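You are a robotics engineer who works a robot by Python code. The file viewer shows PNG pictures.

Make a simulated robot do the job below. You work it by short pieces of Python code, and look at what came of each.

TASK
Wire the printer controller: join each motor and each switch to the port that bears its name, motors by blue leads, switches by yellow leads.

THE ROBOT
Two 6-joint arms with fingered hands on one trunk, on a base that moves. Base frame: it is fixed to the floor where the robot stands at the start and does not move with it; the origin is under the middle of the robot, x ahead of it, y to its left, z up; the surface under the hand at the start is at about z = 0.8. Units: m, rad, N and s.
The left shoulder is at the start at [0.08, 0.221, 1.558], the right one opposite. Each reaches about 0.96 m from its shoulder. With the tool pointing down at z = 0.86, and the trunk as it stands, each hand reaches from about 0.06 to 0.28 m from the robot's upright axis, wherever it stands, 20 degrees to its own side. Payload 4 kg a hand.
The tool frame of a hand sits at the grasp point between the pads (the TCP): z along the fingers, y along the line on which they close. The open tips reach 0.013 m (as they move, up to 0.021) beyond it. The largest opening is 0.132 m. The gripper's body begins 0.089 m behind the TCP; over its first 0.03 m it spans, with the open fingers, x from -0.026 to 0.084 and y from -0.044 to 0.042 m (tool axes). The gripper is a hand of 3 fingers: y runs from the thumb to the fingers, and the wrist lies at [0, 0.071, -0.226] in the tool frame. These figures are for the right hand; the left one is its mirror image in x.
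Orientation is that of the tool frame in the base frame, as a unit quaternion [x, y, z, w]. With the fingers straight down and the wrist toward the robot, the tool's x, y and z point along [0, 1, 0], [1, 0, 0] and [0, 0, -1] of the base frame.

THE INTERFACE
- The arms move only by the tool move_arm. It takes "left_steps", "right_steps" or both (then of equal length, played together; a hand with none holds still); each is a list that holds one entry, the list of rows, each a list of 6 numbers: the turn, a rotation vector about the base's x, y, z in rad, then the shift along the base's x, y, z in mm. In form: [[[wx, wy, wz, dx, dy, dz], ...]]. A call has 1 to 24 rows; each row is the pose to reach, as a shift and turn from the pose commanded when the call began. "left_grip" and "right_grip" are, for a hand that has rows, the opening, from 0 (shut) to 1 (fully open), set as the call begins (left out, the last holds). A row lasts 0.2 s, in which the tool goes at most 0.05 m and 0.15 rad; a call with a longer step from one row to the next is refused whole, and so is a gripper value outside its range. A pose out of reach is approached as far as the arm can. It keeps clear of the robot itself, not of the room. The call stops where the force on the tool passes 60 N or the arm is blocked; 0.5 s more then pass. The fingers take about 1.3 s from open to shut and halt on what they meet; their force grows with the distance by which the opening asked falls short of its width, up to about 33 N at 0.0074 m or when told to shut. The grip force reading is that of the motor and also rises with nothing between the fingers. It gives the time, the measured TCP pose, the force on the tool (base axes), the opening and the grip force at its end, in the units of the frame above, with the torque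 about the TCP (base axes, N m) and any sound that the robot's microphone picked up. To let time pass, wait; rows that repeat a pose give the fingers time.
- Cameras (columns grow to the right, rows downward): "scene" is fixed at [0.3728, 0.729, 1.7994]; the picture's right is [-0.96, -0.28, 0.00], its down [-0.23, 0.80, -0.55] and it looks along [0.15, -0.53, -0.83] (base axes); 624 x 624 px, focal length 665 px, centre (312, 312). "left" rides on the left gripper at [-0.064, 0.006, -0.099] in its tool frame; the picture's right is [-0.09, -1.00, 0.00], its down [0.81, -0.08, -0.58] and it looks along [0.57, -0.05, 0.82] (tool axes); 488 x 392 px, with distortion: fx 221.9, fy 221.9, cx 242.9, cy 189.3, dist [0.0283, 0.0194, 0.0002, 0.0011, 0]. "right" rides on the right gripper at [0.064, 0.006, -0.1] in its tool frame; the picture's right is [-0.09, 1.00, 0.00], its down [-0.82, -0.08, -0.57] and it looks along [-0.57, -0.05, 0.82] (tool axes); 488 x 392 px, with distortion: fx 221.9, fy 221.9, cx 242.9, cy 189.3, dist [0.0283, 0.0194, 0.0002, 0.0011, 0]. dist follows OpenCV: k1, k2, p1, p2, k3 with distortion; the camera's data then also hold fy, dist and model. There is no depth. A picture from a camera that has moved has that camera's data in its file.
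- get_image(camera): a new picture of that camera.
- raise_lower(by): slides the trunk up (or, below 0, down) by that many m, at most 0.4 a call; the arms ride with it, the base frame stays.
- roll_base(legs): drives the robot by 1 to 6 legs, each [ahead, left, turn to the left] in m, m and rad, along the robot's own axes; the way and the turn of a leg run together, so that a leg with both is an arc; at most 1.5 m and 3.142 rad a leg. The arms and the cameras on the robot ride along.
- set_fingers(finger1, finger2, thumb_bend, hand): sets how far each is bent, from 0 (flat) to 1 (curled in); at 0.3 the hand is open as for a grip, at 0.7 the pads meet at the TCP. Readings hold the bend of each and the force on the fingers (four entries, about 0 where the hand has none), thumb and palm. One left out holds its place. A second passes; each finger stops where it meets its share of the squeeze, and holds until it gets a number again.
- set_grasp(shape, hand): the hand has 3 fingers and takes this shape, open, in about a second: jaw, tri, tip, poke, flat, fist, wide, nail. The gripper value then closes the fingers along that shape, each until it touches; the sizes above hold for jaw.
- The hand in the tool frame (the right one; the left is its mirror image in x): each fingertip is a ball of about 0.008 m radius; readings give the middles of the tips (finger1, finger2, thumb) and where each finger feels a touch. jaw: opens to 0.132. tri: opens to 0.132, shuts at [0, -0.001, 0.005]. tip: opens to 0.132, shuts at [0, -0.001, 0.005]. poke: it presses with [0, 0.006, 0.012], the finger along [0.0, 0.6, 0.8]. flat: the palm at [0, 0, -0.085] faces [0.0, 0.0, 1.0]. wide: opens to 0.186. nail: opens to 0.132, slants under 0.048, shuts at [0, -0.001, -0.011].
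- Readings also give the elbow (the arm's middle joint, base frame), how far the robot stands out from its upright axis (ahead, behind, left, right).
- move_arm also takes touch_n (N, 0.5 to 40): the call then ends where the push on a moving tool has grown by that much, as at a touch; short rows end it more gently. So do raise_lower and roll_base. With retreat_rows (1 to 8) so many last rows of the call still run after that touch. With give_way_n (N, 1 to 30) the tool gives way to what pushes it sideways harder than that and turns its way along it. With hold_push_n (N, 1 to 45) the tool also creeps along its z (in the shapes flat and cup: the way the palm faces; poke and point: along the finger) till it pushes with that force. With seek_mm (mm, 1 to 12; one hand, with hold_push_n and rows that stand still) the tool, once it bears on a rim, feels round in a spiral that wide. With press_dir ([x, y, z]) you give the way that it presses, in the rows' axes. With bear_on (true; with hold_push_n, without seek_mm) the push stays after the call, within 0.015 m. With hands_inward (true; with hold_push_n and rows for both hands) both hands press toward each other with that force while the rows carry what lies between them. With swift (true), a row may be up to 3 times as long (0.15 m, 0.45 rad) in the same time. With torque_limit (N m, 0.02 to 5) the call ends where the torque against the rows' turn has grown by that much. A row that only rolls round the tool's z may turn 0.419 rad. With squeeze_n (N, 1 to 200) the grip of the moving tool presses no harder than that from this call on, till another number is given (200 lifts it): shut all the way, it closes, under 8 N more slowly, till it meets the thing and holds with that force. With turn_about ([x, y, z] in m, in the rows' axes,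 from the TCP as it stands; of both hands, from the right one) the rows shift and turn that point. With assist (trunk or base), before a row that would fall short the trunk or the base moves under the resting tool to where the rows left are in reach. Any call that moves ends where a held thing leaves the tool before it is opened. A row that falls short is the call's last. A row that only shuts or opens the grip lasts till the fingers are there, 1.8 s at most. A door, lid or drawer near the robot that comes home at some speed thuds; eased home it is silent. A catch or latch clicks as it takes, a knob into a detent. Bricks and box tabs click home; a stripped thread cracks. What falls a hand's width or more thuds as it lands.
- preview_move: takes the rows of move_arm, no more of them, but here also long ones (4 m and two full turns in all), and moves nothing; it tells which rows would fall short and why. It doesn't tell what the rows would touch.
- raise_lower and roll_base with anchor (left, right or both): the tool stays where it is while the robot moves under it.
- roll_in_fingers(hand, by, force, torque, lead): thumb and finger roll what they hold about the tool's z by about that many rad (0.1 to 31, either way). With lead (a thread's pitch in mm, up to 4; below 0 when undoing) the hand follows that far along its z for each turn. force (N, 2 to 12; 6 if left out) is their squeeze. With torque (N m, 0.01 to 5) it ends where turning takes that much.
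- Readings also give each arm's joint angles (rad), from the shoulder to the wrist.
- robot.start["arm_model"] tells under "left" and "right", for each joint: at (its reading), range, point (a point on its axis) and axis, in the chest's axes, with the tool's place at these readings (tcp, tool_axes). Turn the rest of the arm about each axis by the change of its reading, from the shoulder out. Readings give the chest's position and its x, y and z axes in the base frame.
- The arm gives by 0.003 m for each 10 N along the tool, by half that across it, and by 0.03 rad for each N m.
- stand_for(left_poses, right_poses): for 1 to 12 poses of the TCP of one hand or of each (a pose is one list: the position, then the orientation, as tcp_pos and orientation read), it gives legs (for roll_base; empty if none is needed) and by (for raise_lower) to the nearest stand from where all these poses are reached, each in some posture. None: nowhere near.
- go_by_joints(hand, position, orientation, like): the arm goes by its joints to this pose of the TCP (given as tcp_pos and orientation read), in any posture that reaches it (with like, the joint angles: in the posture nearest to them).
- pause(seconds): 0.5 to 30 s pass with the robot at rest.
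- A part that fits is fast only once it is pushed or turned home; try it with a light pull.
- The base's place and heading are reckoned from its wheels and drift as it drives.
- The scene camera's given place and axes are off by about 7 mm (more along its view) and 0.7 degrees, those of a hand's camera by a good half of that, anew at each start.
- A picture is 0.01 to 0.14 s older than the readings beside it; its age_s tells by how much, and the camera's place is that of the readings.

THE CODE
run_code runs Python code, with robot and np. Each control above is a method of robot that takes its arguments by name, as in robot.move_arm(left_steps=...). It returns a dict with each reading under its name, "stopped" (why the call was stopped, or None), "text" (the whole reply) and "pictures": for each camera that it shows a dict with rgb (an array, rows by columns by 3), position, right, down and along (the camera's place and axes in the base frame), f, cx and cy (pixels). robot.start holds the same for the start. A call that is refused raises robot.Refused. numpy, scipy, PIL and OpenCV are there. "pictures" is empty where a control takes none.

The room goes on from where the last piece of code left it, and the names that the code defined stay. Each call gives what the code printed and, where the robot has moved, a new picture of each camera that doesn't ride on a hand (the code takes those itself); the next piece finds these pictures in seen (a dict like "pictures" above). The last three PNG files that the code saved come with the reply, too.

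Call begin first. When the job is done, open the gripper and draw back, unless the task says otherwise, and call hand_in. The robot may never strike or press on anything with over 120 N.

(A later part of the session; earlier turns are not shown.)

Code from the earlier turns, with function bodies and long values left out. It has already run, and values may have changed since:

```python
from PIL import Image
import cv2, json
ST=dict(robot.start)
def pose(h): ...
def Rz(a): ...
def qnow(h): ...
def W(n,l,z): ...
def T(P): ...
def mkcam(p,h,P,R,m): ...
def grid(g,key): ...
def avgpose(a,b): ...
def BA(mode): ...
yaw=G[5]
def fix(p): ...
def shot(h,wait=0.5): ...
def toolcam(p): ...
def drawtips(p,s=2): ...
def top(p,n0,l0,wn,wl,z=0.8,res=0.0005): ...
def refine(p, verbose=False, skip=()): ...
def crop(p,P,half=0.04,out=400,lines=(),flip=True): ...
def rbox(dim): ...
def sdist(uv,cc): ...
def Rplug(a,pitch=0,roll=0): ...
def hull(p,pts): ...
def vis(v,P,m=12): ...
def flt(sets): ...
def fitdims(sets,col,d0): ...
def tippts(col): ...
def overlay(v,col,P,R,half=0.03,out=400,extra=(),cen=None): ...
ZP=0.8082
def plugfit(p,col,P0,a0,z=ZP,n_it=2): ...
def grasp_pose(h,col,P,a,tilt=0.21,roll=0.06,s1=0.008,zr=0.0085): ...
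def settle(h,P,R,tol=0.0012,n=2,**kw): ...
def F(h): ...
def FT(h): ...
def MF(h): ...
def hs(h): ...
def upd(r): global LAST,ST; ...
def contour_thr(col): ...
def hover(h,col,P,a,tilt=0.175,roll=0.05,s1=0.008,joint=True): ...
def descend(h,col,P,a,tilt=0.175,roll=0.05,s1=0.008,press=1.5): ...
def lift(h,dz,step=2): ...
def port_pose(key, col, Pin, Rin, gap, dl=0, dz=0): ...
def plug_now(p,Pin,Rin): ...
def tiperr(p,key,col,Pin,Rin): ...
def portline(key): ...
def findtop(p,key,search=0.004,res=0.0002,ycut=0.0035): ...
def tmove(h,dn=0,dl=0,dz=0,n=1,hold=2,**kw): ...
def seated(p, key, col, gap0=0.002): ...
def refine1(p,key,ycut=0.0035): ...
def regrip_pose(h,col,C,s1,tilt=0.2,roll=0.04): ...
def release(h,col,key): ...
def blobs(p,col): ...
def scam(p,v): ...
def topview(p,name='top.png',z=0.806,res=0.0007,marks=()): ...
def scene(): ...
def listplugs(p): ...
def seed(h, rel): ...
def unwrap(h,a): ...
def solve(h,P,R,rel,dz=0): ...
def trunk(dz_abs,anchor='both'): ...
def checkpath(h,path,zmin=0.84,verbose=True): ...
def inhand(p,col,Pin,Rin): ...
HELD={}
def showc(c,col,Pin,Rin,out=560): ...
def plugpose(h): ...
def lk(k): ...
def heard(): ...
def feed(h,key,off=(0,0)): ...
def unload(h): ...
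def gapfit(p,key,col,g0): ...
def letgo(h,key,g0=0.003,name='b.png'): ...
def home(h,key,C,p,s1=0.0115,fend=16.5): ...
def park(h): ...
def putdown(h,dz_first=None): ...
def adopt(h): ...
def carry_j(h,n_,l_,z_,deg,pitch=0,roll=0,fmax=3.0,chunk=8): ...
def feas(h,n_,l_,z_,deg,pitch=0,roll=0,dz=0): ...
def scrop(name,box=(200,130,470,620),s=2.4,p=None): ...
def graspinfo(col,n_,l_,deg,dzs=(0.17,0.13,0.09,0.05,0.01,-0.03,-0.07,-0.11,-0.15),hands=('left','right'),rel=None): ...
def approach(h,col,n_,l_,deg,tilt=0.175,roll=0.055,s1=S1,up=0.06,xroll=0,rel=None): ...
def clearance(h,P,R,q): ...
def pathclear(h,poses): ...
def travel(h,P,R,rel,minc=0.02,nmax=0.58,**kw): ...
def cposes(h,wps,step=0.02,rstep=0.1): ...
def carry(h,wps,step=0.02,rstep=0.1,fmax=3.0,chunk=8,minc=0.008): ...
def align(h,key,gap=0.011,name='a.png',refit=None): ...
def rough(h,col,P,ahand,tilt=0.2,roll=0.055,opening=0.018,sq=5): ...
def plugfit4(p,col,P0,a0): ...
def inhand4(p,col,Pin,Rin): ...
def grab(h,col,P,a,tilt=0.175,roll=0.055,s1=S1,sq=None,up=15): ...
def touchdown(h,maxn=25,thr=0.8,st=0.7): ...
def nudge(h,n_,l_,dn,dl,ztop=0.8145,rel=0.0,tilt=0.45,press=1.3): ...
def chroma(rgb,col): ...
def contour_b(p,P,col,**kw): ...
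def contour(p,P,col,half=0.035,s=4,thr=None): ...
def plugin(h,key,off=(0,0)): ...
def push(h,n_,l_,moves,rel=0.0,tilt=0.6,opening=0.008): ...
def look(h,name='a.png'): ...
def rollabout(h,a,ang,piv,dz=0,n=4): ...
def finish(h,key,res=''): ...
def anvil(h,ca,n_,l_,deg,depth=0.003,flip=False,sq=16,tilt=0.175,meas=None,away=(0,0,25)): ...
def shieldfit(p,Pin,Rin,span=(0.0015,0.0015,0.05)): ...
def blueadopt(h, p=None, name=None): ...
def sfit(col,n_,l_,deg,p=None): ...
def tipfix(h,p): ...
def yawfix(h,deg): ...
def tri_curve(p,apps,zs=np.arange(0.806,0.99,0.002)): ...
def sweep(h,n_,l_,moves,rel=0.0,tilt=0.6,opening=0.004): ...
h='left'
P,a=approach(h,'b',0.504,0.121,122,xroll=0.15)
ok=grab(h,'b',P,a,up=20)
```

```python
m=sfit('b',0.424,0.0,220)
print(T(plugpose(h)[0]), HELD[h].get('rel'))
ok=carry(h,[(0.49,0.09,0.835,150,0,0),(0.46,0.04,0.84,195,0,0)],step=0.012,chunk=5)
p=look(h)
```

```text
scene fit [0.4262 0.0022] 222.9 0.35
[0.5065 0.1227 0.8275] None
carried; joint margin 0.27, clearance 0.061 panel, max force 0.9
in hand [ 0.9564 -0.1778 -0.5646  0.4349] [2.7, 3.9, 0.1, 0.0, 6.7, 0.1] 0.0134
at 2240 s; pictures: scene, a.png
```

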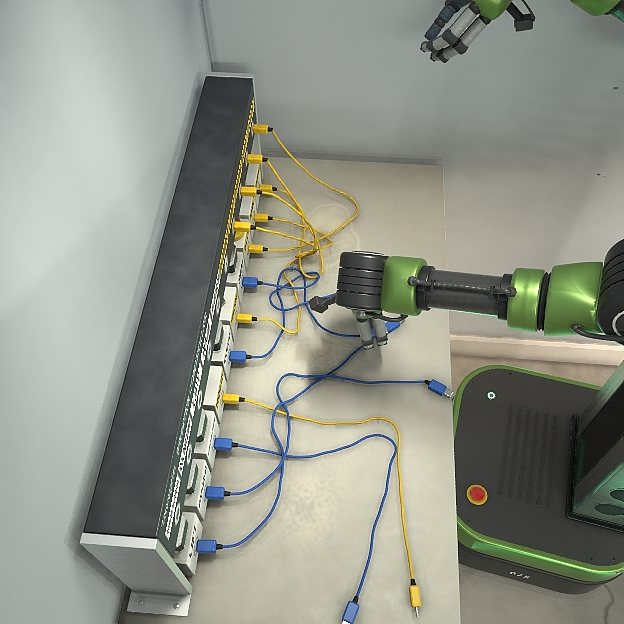

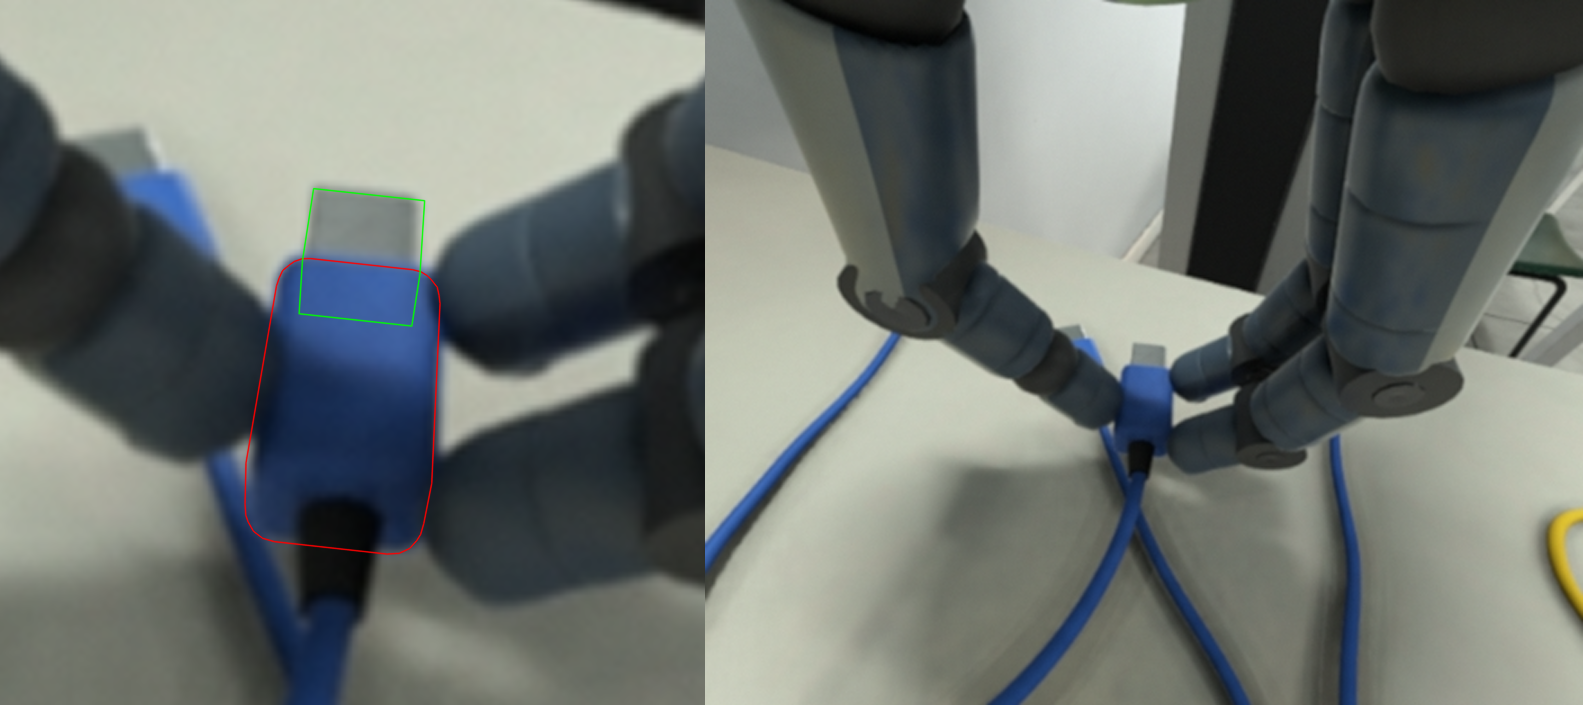

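```python
ok=carry(h,[(0.474,0.046,0.83,215,0,0)],step=0.012,chunk=5)
p=shot(h); Pb,ab,e=plugfit(p,'b',W(0.4262,0.0022,ZP),yaw+np.radians(222.9)); print(T(Pb),np.degrees(ab-yaw),e)
Image.fromarray(np.hstack([overlay(p,'b',Pb,Rplug(ab),out=705,half=0.04),cv2.resize(p['rgb'][::-1,::-1],None,fx=1.8,fy=1.8,interpolation=cv2.INTER_CUBIC)[:705]])).save('a.png')
```

```text
carried; joint margin 0.82, clearance 0.063 table, max force 1.0
[0.4252 0.0016 0.8082] 220.78926167335112 0.12877595316426493
at 2242 s; pictures: scene, a.png
```

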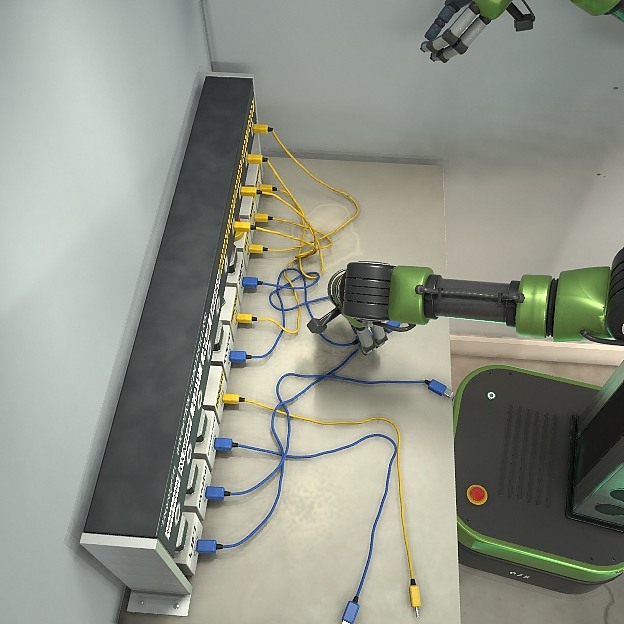

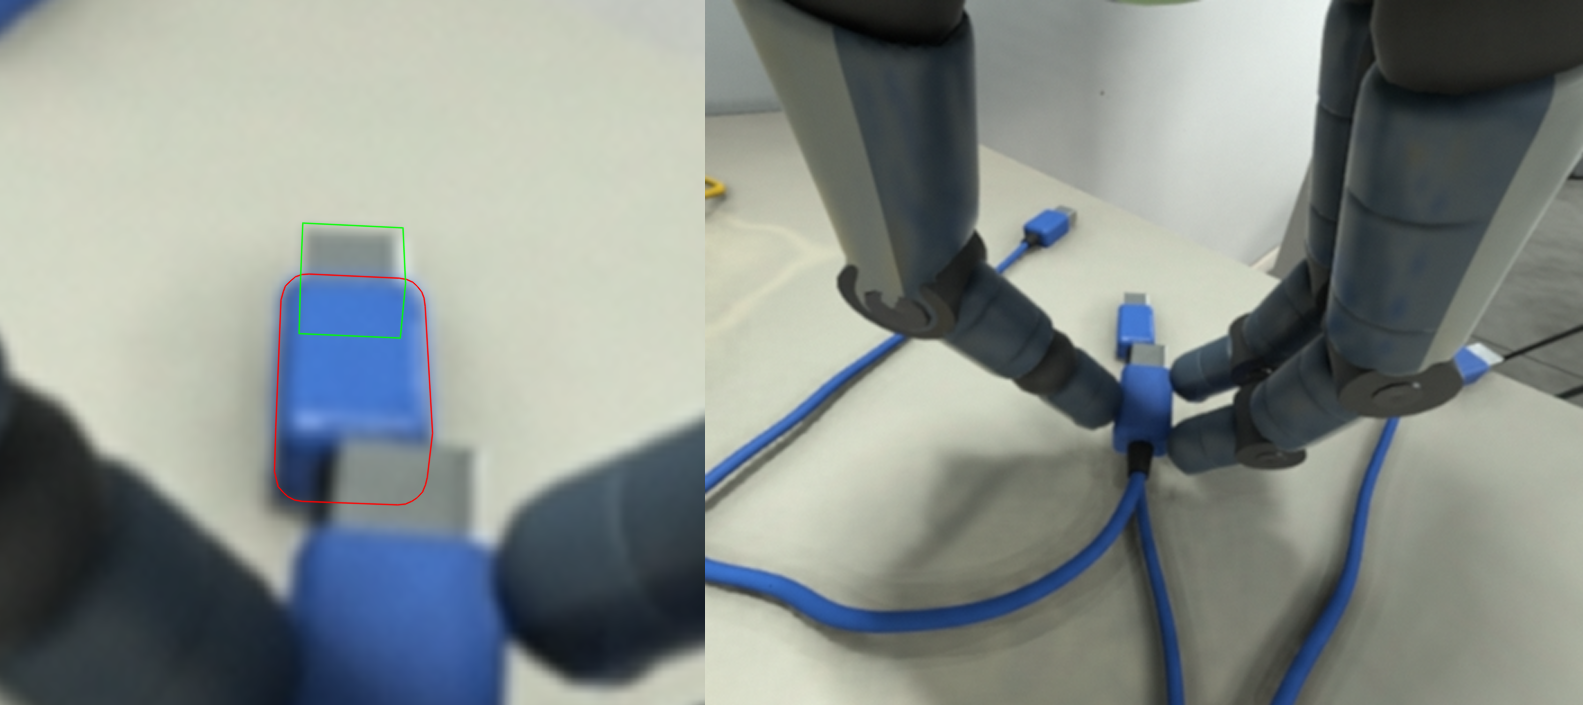

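```python
ok=anvil(h,'b',0,0,0,meas=(Pb,ab),away=(25,22,20)); print(ok)
H=HELD[h]; Pn,Rn=blueadopt(h,name='b.png'); print(Pn*1000,H['Pin']*1000)
```

```text
-1.1:1.6 -1.0:2.5 -1.6:3.5 -2.0:4.5 -2.9:4.8 -3.4:4.9 [2.1, 3.4, 0.0, 0.0, 4.5, 0.0] [[-0.0121, 0.0078, 0.005], [0.0113, 0.0078, 0.0049], [-0.0001, -0.0093, 0.0038]]
Pin [ 2.2861 -0.2245  5.6105] was [ 1.7286 -0.352   8.7935] fz 4.19
0.0131 [7.3, 8.1, 0.1, 0.0, 15.3, 0.0] [[-0.0117, 0.0085, 0.0046], [0.0108, 0.0082, 0.0045], [0.0, -0.009, 0.0041]]
fit4 [ 0.8069 -0.1984 -0.5191  1.5134  0.3324]
fit [ 0.5828 -0.2138 -0.4962  0.3671]
True
body fit [-0.    0.    0.    0.37] tip shift -0.75 0.9 yaw 2.8 score 29.7
[2.1445 0.02   5.5955] [ 2.8607 -0.0163  5.7195]
at 2259 s; pictures: scene, c.png, b.png
```

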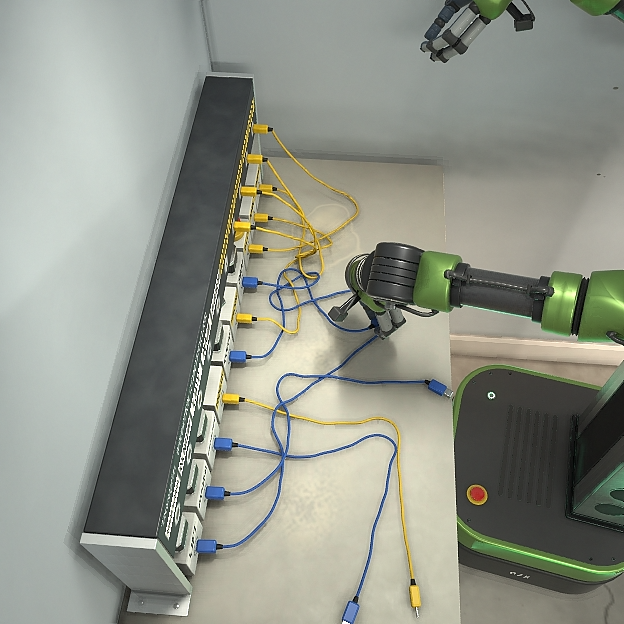

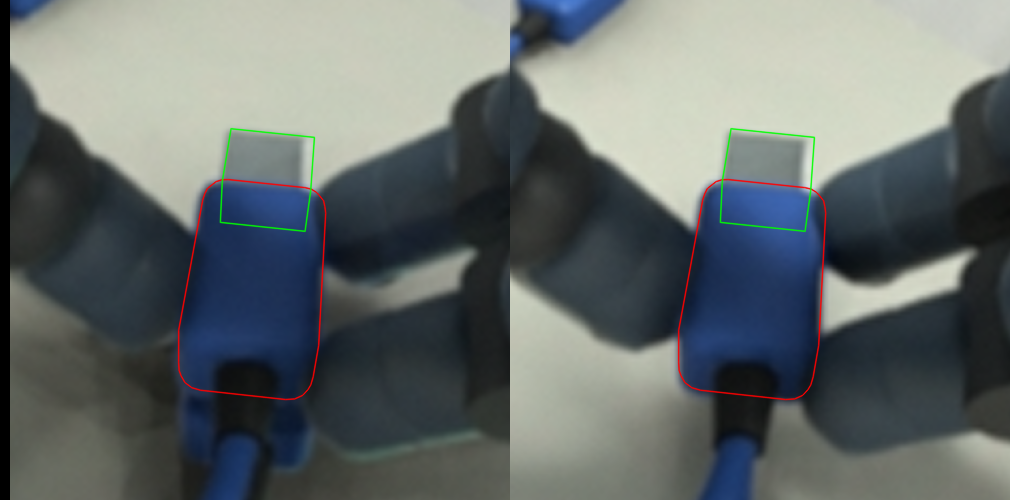

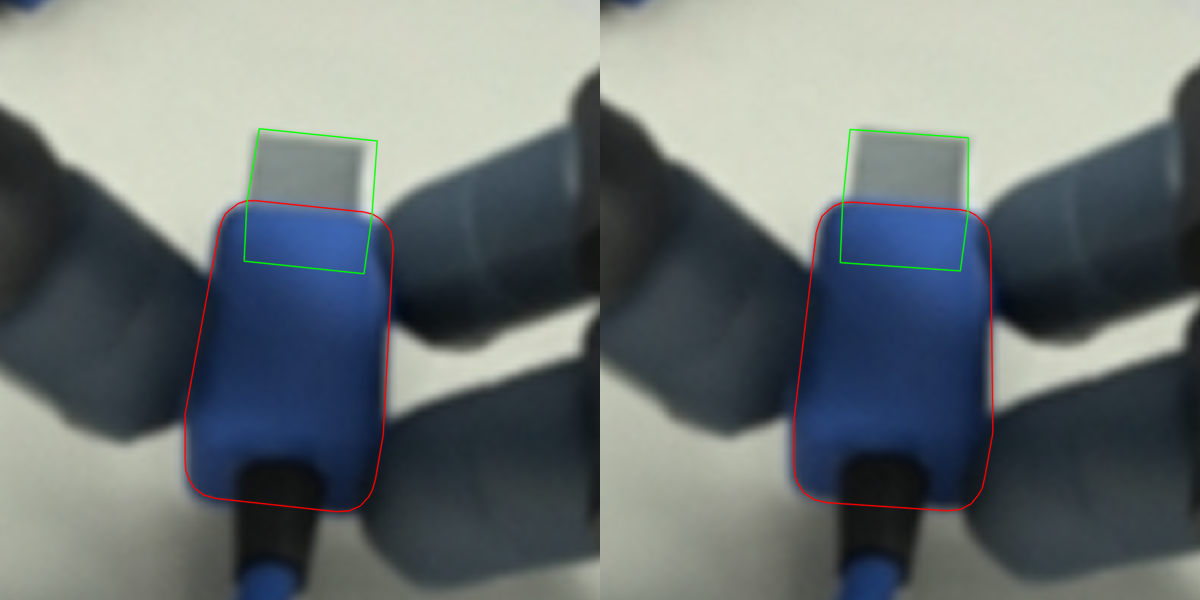

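```python
H['Pin']=(H['Pin']+Pn)/2; H['Rin']=H['Rin']@Rz(np.radians(1.2)); H['rel']=220
ok=carry(h,[(0.47,0.06,0.855,170,0,0),(0.50,0.12,0.87,125,0,-10),(0.52,0.17,0.88,100,0,-20)],step=0.012,chunk=4)
p=look(h); print(T(F(h)))
sc=scene(); scrop('b.png',(200,180,480,460),4)
```

```text
Traceback (most recent call last):
  File "code200", line 2, in <module>
    ok=carry(h,[(0.47,0.06,0.855,170,0,0),(0.50,0.12,0.87,125,0,-10),(0.52,0.17,0.88,100,0,-20)],step=0.012,chunk=4)
  File "code58", line 44, in carry
    H=HELD[h]; poses=cposes(h,wps,step,rstep); w,mm=pathclear(h,poses); assert w[0]>minc,('clearance',w)
                                                    ~~~~~~~~~^^^^^^^^^
  File "code58", line 16, in pathclear
    q2,err=ik(h,x[0],x[1],q); assert err<6e-3 and np.abs(q2-q).max()<0.7,('path ik',T(x[0]),q2,err); q=q2
                                     ^^^^^^^^^^^^^^^^^^^^^^^^^^^^^^^^^^^
AssertionError: ('path ik', array([0.4504, 0.0265, 0.8563]), array([-0.2496, -0.1459,  0.    ,  1.5034,  0.0463, -0.689 , -3.002 ]), np.float64(0.0772476051437057))
at 2259 s; pictures: none, as the robot has not moved
```

```python
print(qnow(h), H.get('rel'))
ps=cposes(h,[(0.47,0.06,0.855,170,0,0)],0.012,0.1)
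for x in ps[:5]: print(T(x[0]),x[2])
C,Rp=plugpose(h); print(T(C),np.degrees(np.arctan2(Rp[1,0],Rp[0,0])-yaw))
```

```text
[-0.124 -0.073  0.     1.429  0.578 -0.916  2.4  ] 220
[0.4513 0.0242 0.8562] [  0.4484   0.0224   0.8511 217.3943  -0.001    0.0002]
[0.4515 0.0239 0.8562] [  0.4484   0.0224   0.8511 217.2943  -0.001    0.0002]
[0.4516 0.0236 0.8562] [  0.4484   0.0225   0.8511 217.1943  -0.001    0.0002]
[0.4517 0.0233 0.8562] [  0.4484   0.0225   0.8511 217.0944  -0.001    0.0002]
[0.4518 0.023  0.8562] [  0.4484   0.0225   0.8511 216.9944  -0.001    0.0002]
[0.4483 0.0224 0.8511] -138.49762521099646
at 2259 s; pictures: none, as the robot has not moved
```

```python
H['rel']=np.radians(221.5)
ok=carry(h,[(0.47,0.06,0.855,170,0,0),(0.50,0.12,0.87,125,0,-10),(0.52,0.17,0.88,100,0,-20)],step=0.012,chunk=4)
p=look(h); print(T(F(h)))
sc=scene(); scrop('b.png',(200,180,480,460),4)
```

```text
carried; joint margin 0.17, clearance 0.082 table, max force 1.3
in hand [0.0413 0.0275 0.3148 0.2183] [7.2, 8.0, 0.0, 0.0, 15.3, 0.0] 0.0131
[-0.4875 -0.4152  0.2   ]
at 2267 s; pictures: scene, a.png, b.png
```

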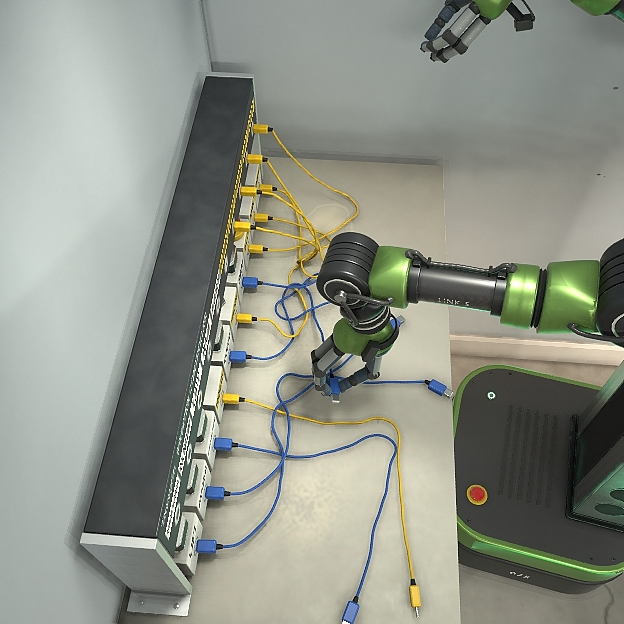

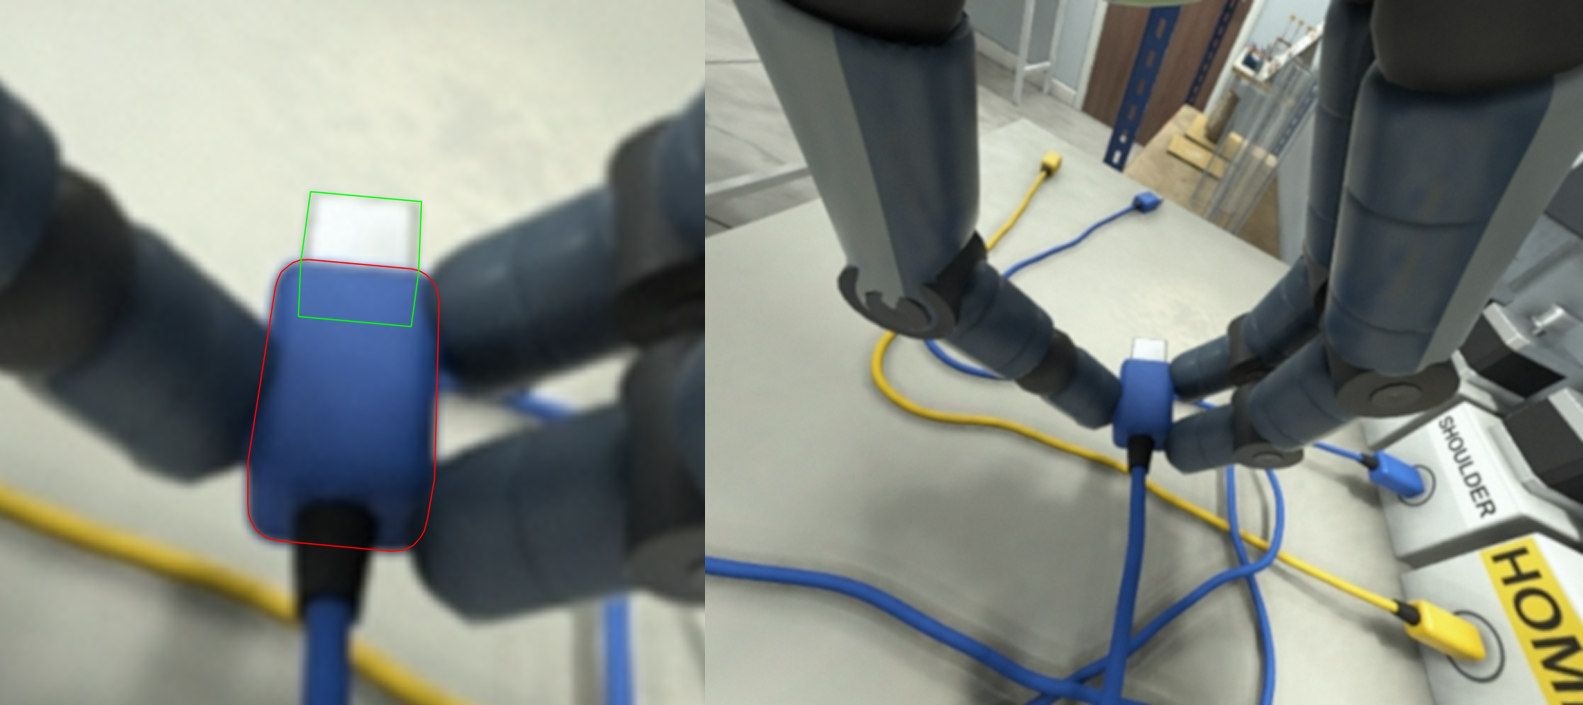

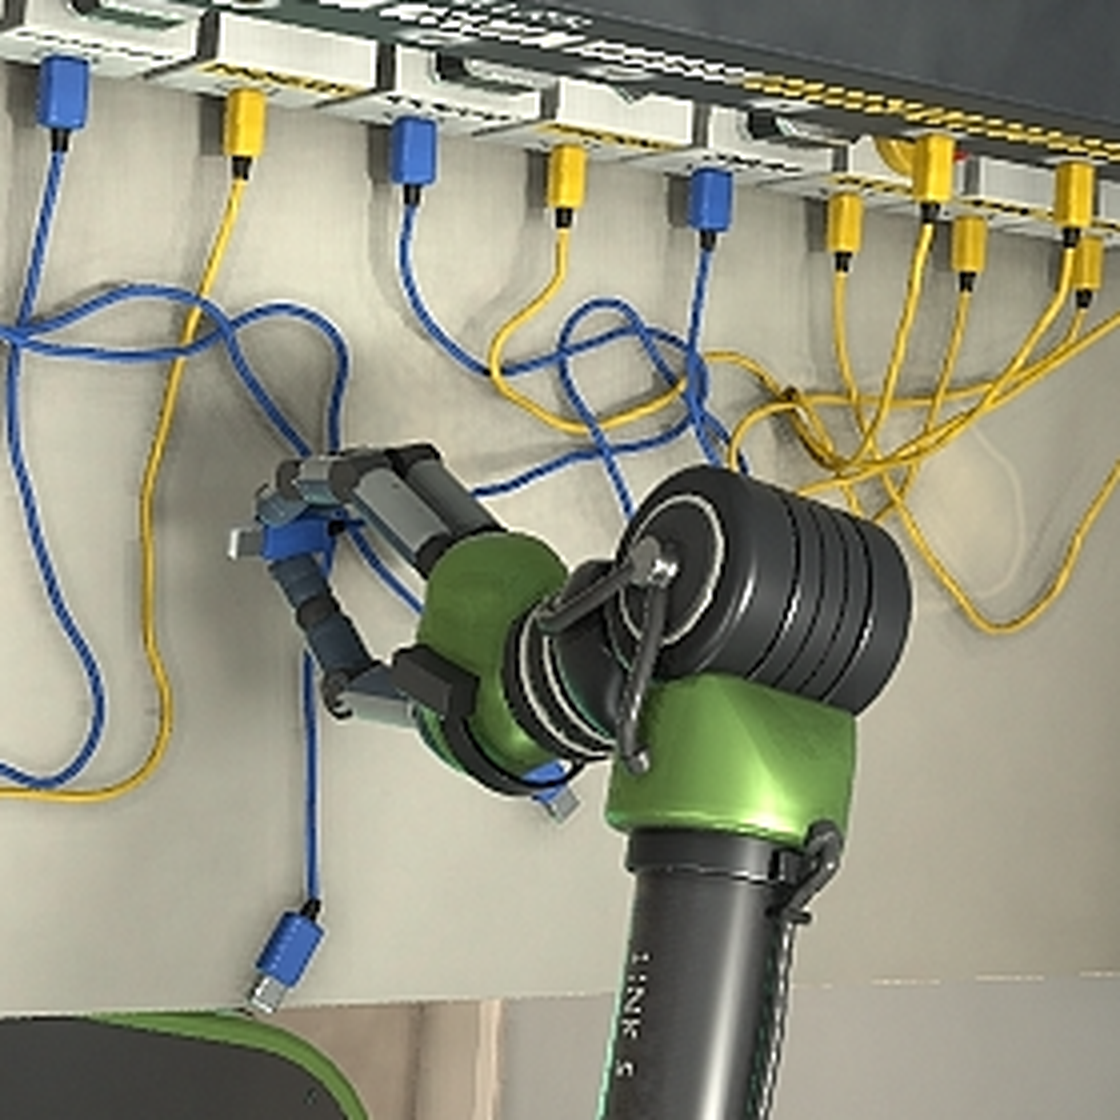

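```python
for wp in [(0.54,0.20,0.88,95,0,-22),(0.55,0.23,0.88,92,0,-24),(0.56,0.26,0.88,90,0,-25)]:
    ok=carry(h,[wp],step=0.008,chunk=4,fmax=3.0); upd(robot.pause(seconds=0.6)); print(T(MF(h)))
    if not ok: break
p=look(h)
sc=scene(); scrop('b.png',(200,180,480,460),4)
```

```text
carried; joint margin 0.22, clearance 0.087 table, max force 1.1
[ 0.365 -0.325 -0.51 ]
carried; joint margin 0.28, clearance 0.084 table, max force 1.0
[ 0.2813 -0.7061 -0.59  ]
carried; joint margin 0.32, clearance 0.083 table, max force 1.1
[ 0.1189 -0.7562 -0.42  ]
in hand [-0.1559  0.161  -0.392   0.4798] [7.2, 8.1, 0.1, 0.0, 15.6, 0.1] 0.0131
at 2278 s; pictures: scene, a.png, b.png
```

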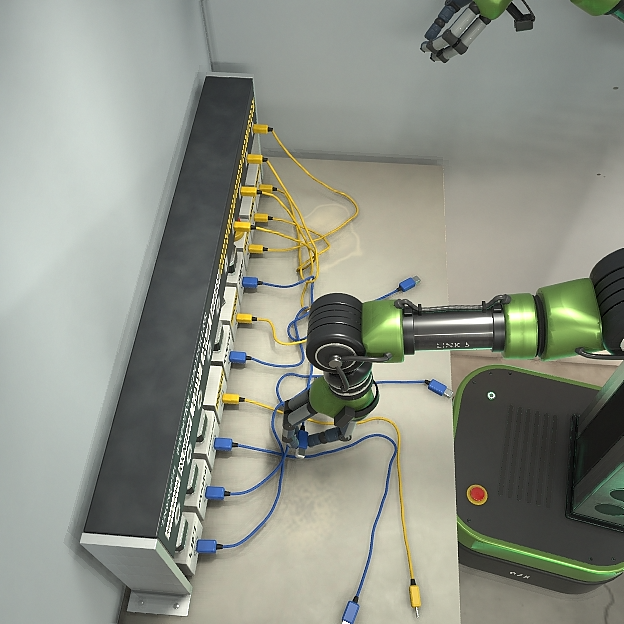

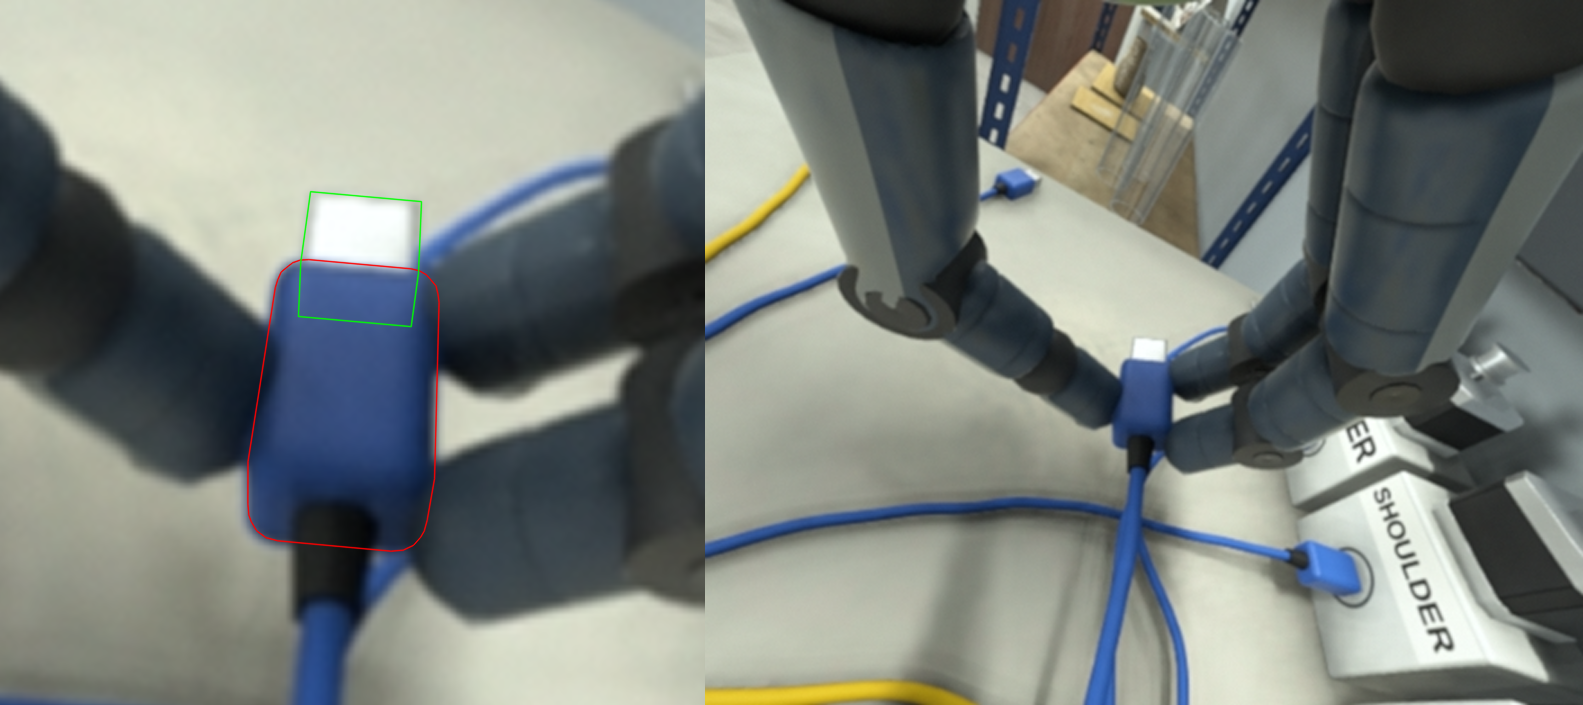

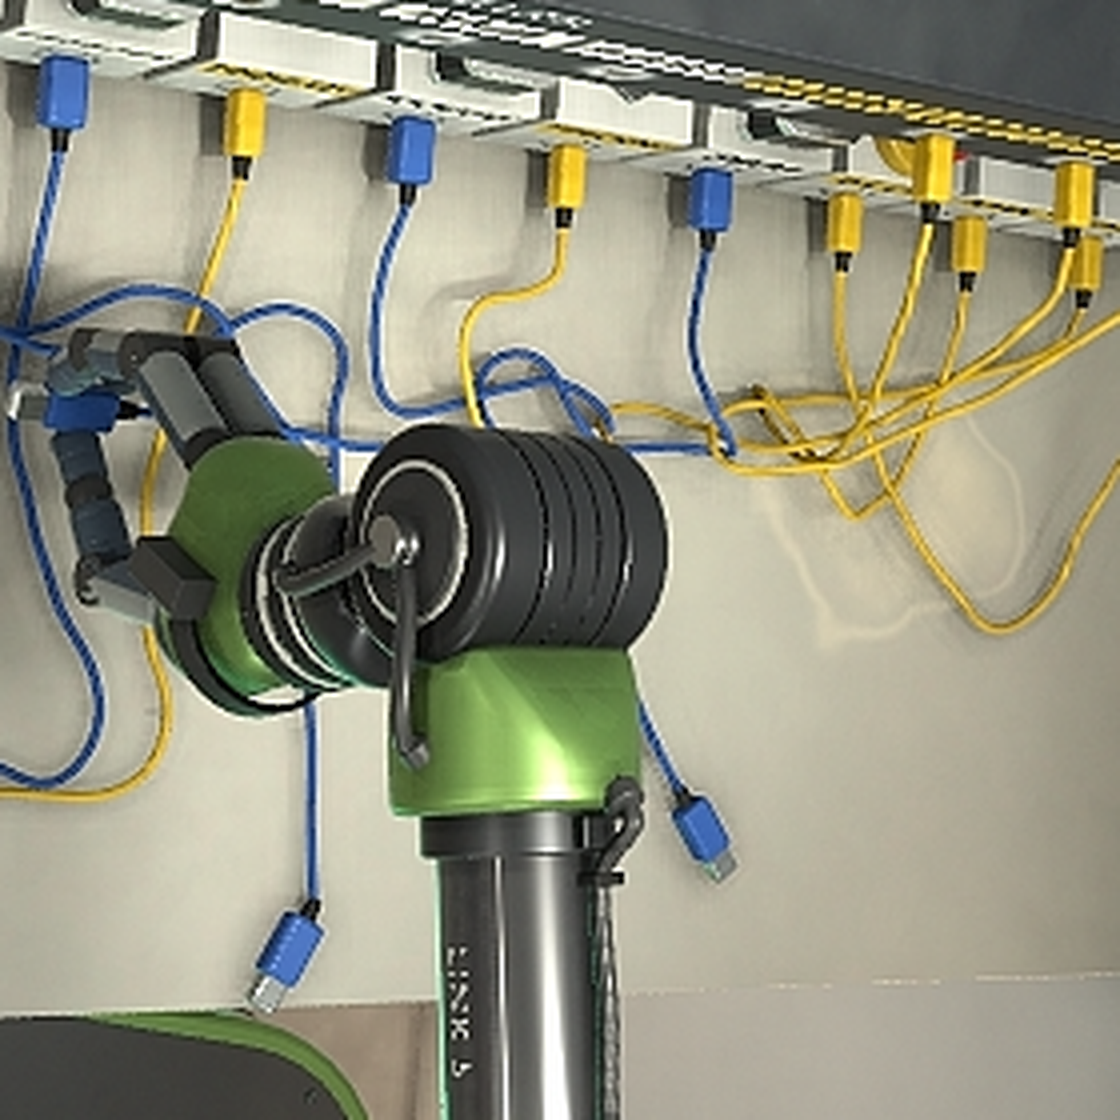

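```python
for wp in [(0.56,0.285,0.89,90,0,-25),(0.56,0.31,0.90,88,0,-25),(0.56,0.33,0.91,85,0,-25)]:
    ok=carry(h,[wp],step=0.006,chunk=4,fmax=3.0); upd(robot.pause(seconds=0.6)); print(T(MF(h)))
    if not ok or np.linalg.norm(MF(h))>2.5: break
p=look(h)
sc=scene(); scrop('b.png',(200,180,480,460),4)
```

```text
carried; joint margin 0.33, clearance 0.084 table, max force 1.3
[ 0.3599 -0.7212 -0.59  ]
carried; joint margin 0.32, clearance 0.095 table, max force 1.5
[-0.0621 -0.9555 -0.33  ]
carried; joint margin 0.31, clearance 0.104 panel, max force 1.4
[ 0.0819 -1.3703 -0.22  ]
in hand [-0.3577  0.3052  0.2868  0.3254] [7.5, 7.9, 0.0, 0.0, 15.4, 0.0] 0.0131
at 2293 s; pictures: scene, a.png, b.png
```

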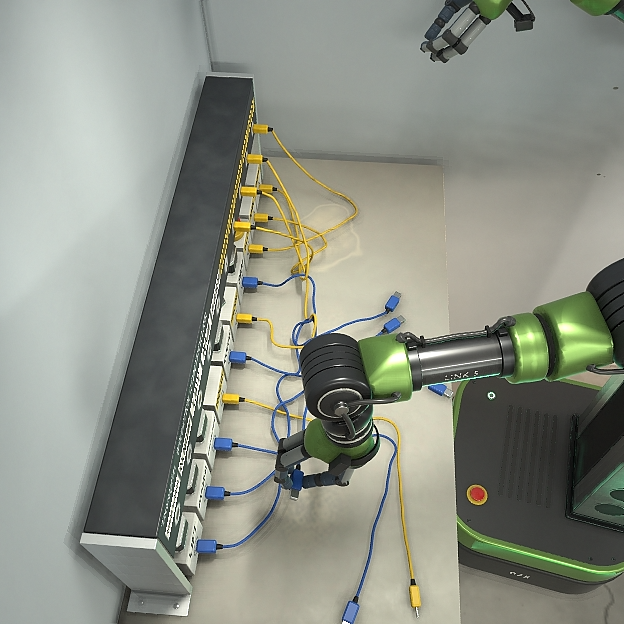

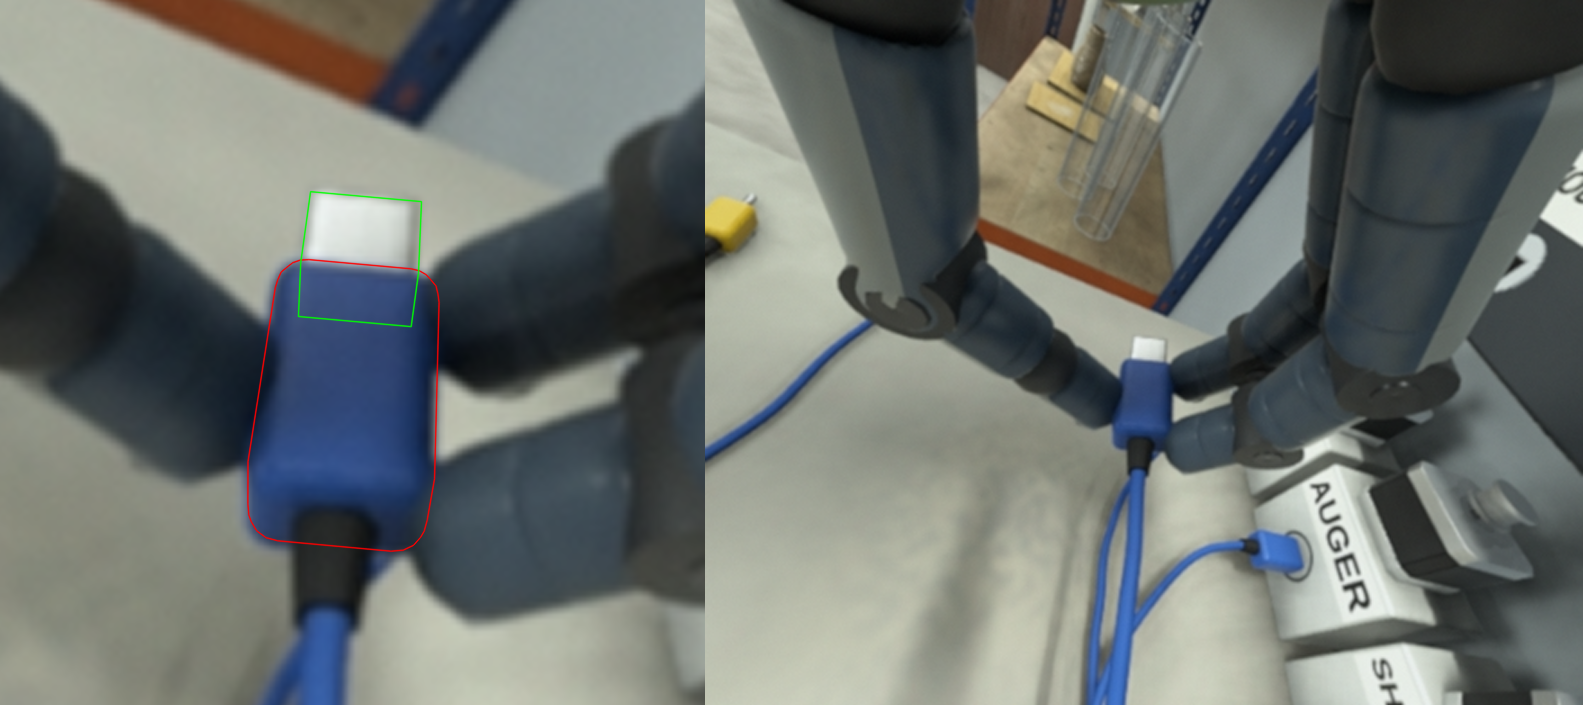

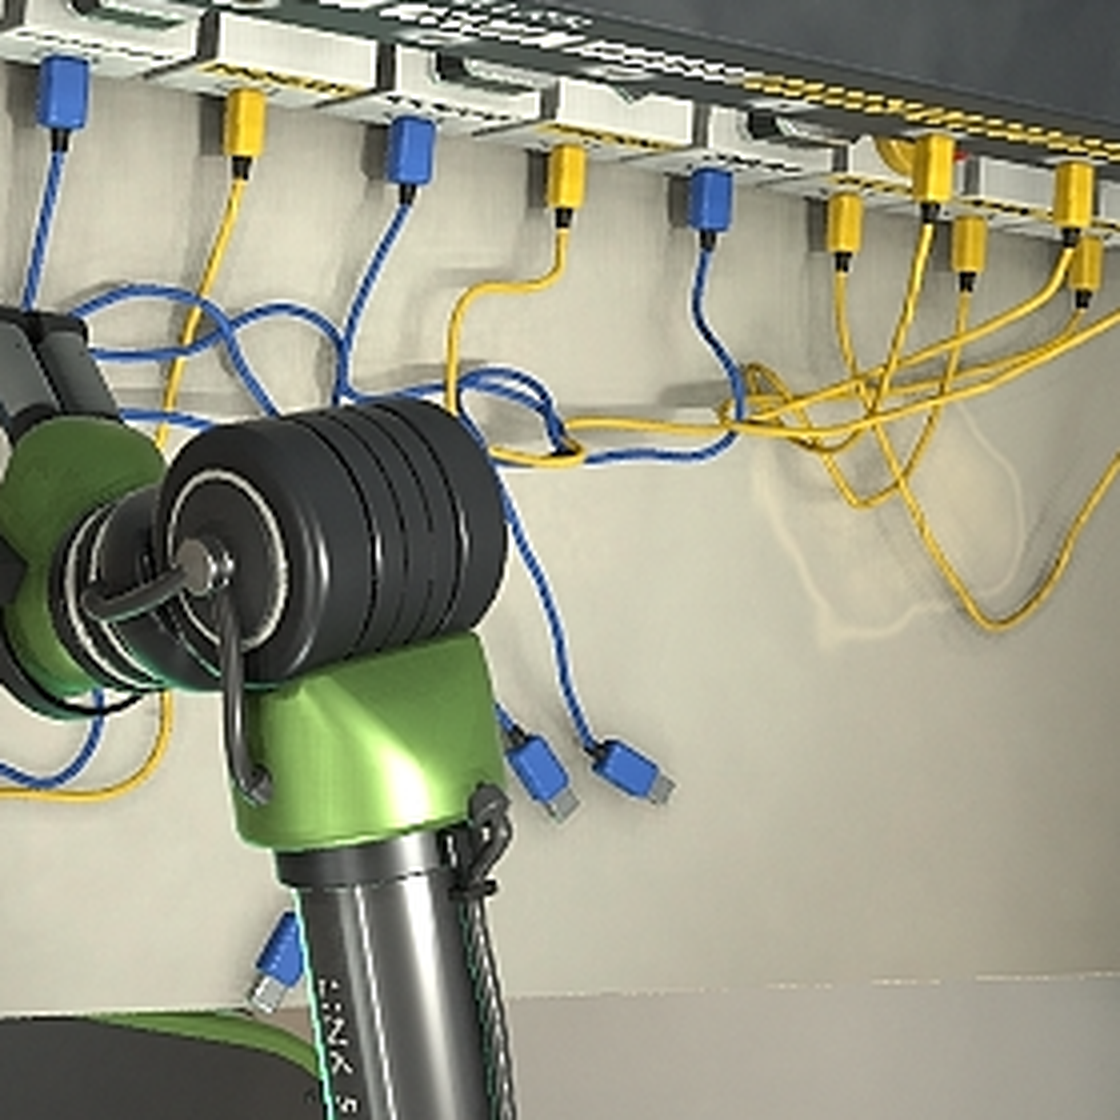

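```python
for wp in [(0.565,0.35,0.915,85,0,-25),(0.57,0.365,0.92,85,0,-25),(0.57,0.38,0.925,85,0,-25),(0.575,0.395,0.93,85,0,-25)]:
    ok=carry(h,[wp],step=0.005,chunk=4,fmax=3.0); upd(robot.pause(seconds=0.6)); print(T(MF(h)))
    if not ok or np.linalg.norm(MF(h))>2.6: break
p=look(h)
sc=scene(); scrop('b.png',(200,180,480,460),4)
```

```text
carried; joint margin 0.31, clearance 0.099 panel, max force 2.1
[-0.5098 -1.745  -0.27  ]
carried; joint margin 0.31, clearance 0.094 panel, max force 0.1
[-0.0894 -0.991  -0.5   ]
carried; joint margin 0.30, clearance 0.094 panel, max force 1.7
[-0.0303 -1.3181 -0.38  ]
carried; joint margin 0.30, clearance 0.089 panel, max force 1.4
[ 0.2152 -1.3655 -0.25  ]
in hand [-0.2679  0.493   1.0586  0.643 ] [7.5, 8.0, 0.1, 0.0, 15.5, 0.0] 0.0131
at 2305 s; pictures: scene, a.png, b.png
```

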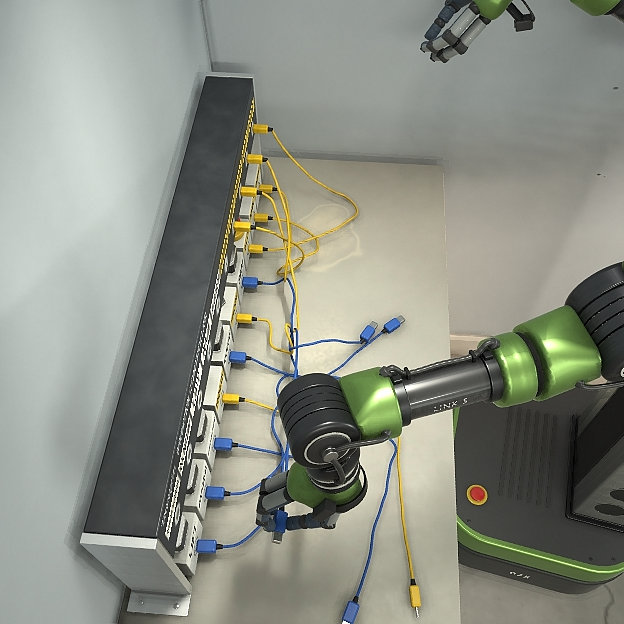

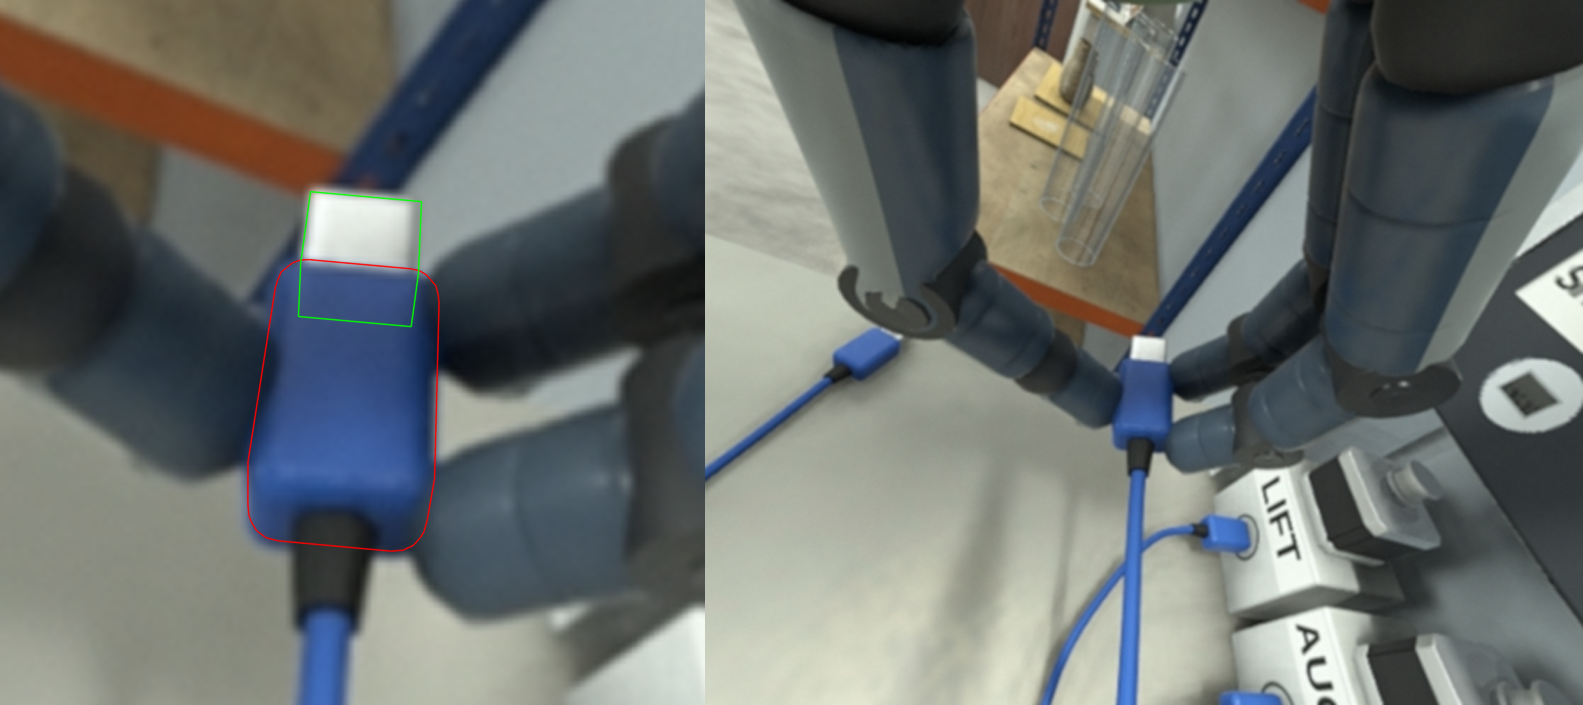

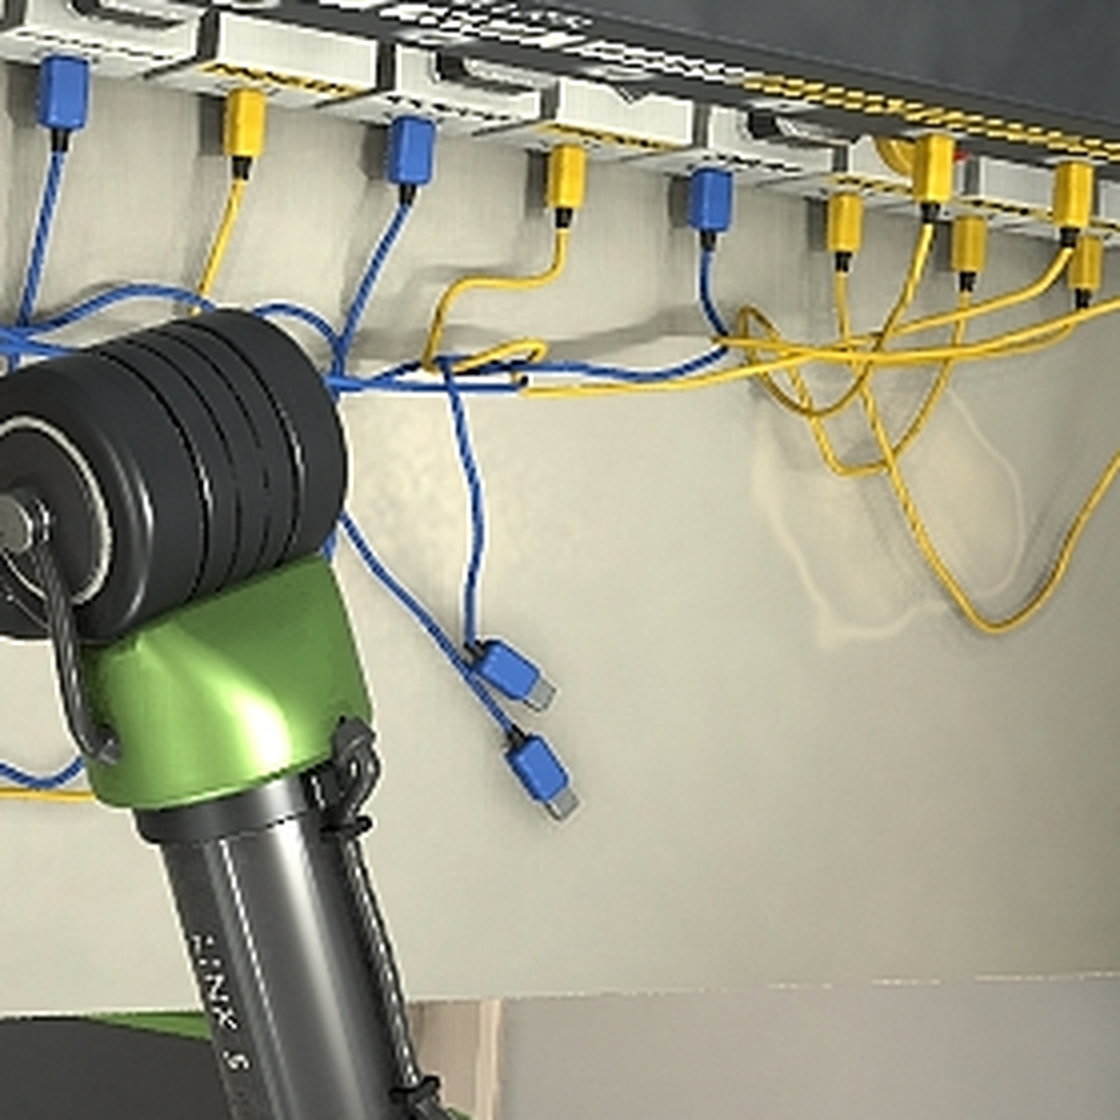

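```python
ok=carry(h,[(0.578,0.407,0.935,85,0,-25)],step=0.005,chunk=4,fmax=3.0); upd(robot.pause(seconds=0.6)); print(T(MF(h)))
print([feas(h,0.684,0.33,0.979,0,dz=d-(ST['chest position'][2]-1.41)) for d in (0.17,0.15,0.12,0.09,0.05)],ST['chest position'])
ok=carry(h,[(0.585,0.37,0.945,62,0,-25),(0.60,0.34,0.965,30,0,-12),(0.62,0.33,0.978,0,0,0),(0.645,0.33,0.98,0,0,0)],step=0.012,chunk=4,fmax=3.0)
upd(robot.pause(seconds=0.6)); print(T(MF(h)))
p=look(h)
sc=scene(); scrop('b.png',(200,180,480,460),4)
```

```text
carried; joint margin 0.30, clearance 0.086 panel, max force 1.9
[ 0.219  -1.9264 -0.57  ]
[np.float64(0.67), np.float64(0.62), np.float64(0.55), np.float64(0.48), np.float64(0.4)] [0.0021, 0.0009, 1.5687]
carried; joint margin 0.30, clearance 0.036 panel, max force 1.4
[-0.1204 -0.4656 -0.18  ]
in hand [-0.1926  0.2977  0.0941  0.378 ] [7.7, 8.0, 0.0, 0.0, 15.1, 0.0] 0.0131
at 2315 s; pictures: scene, a.png, b.png
```

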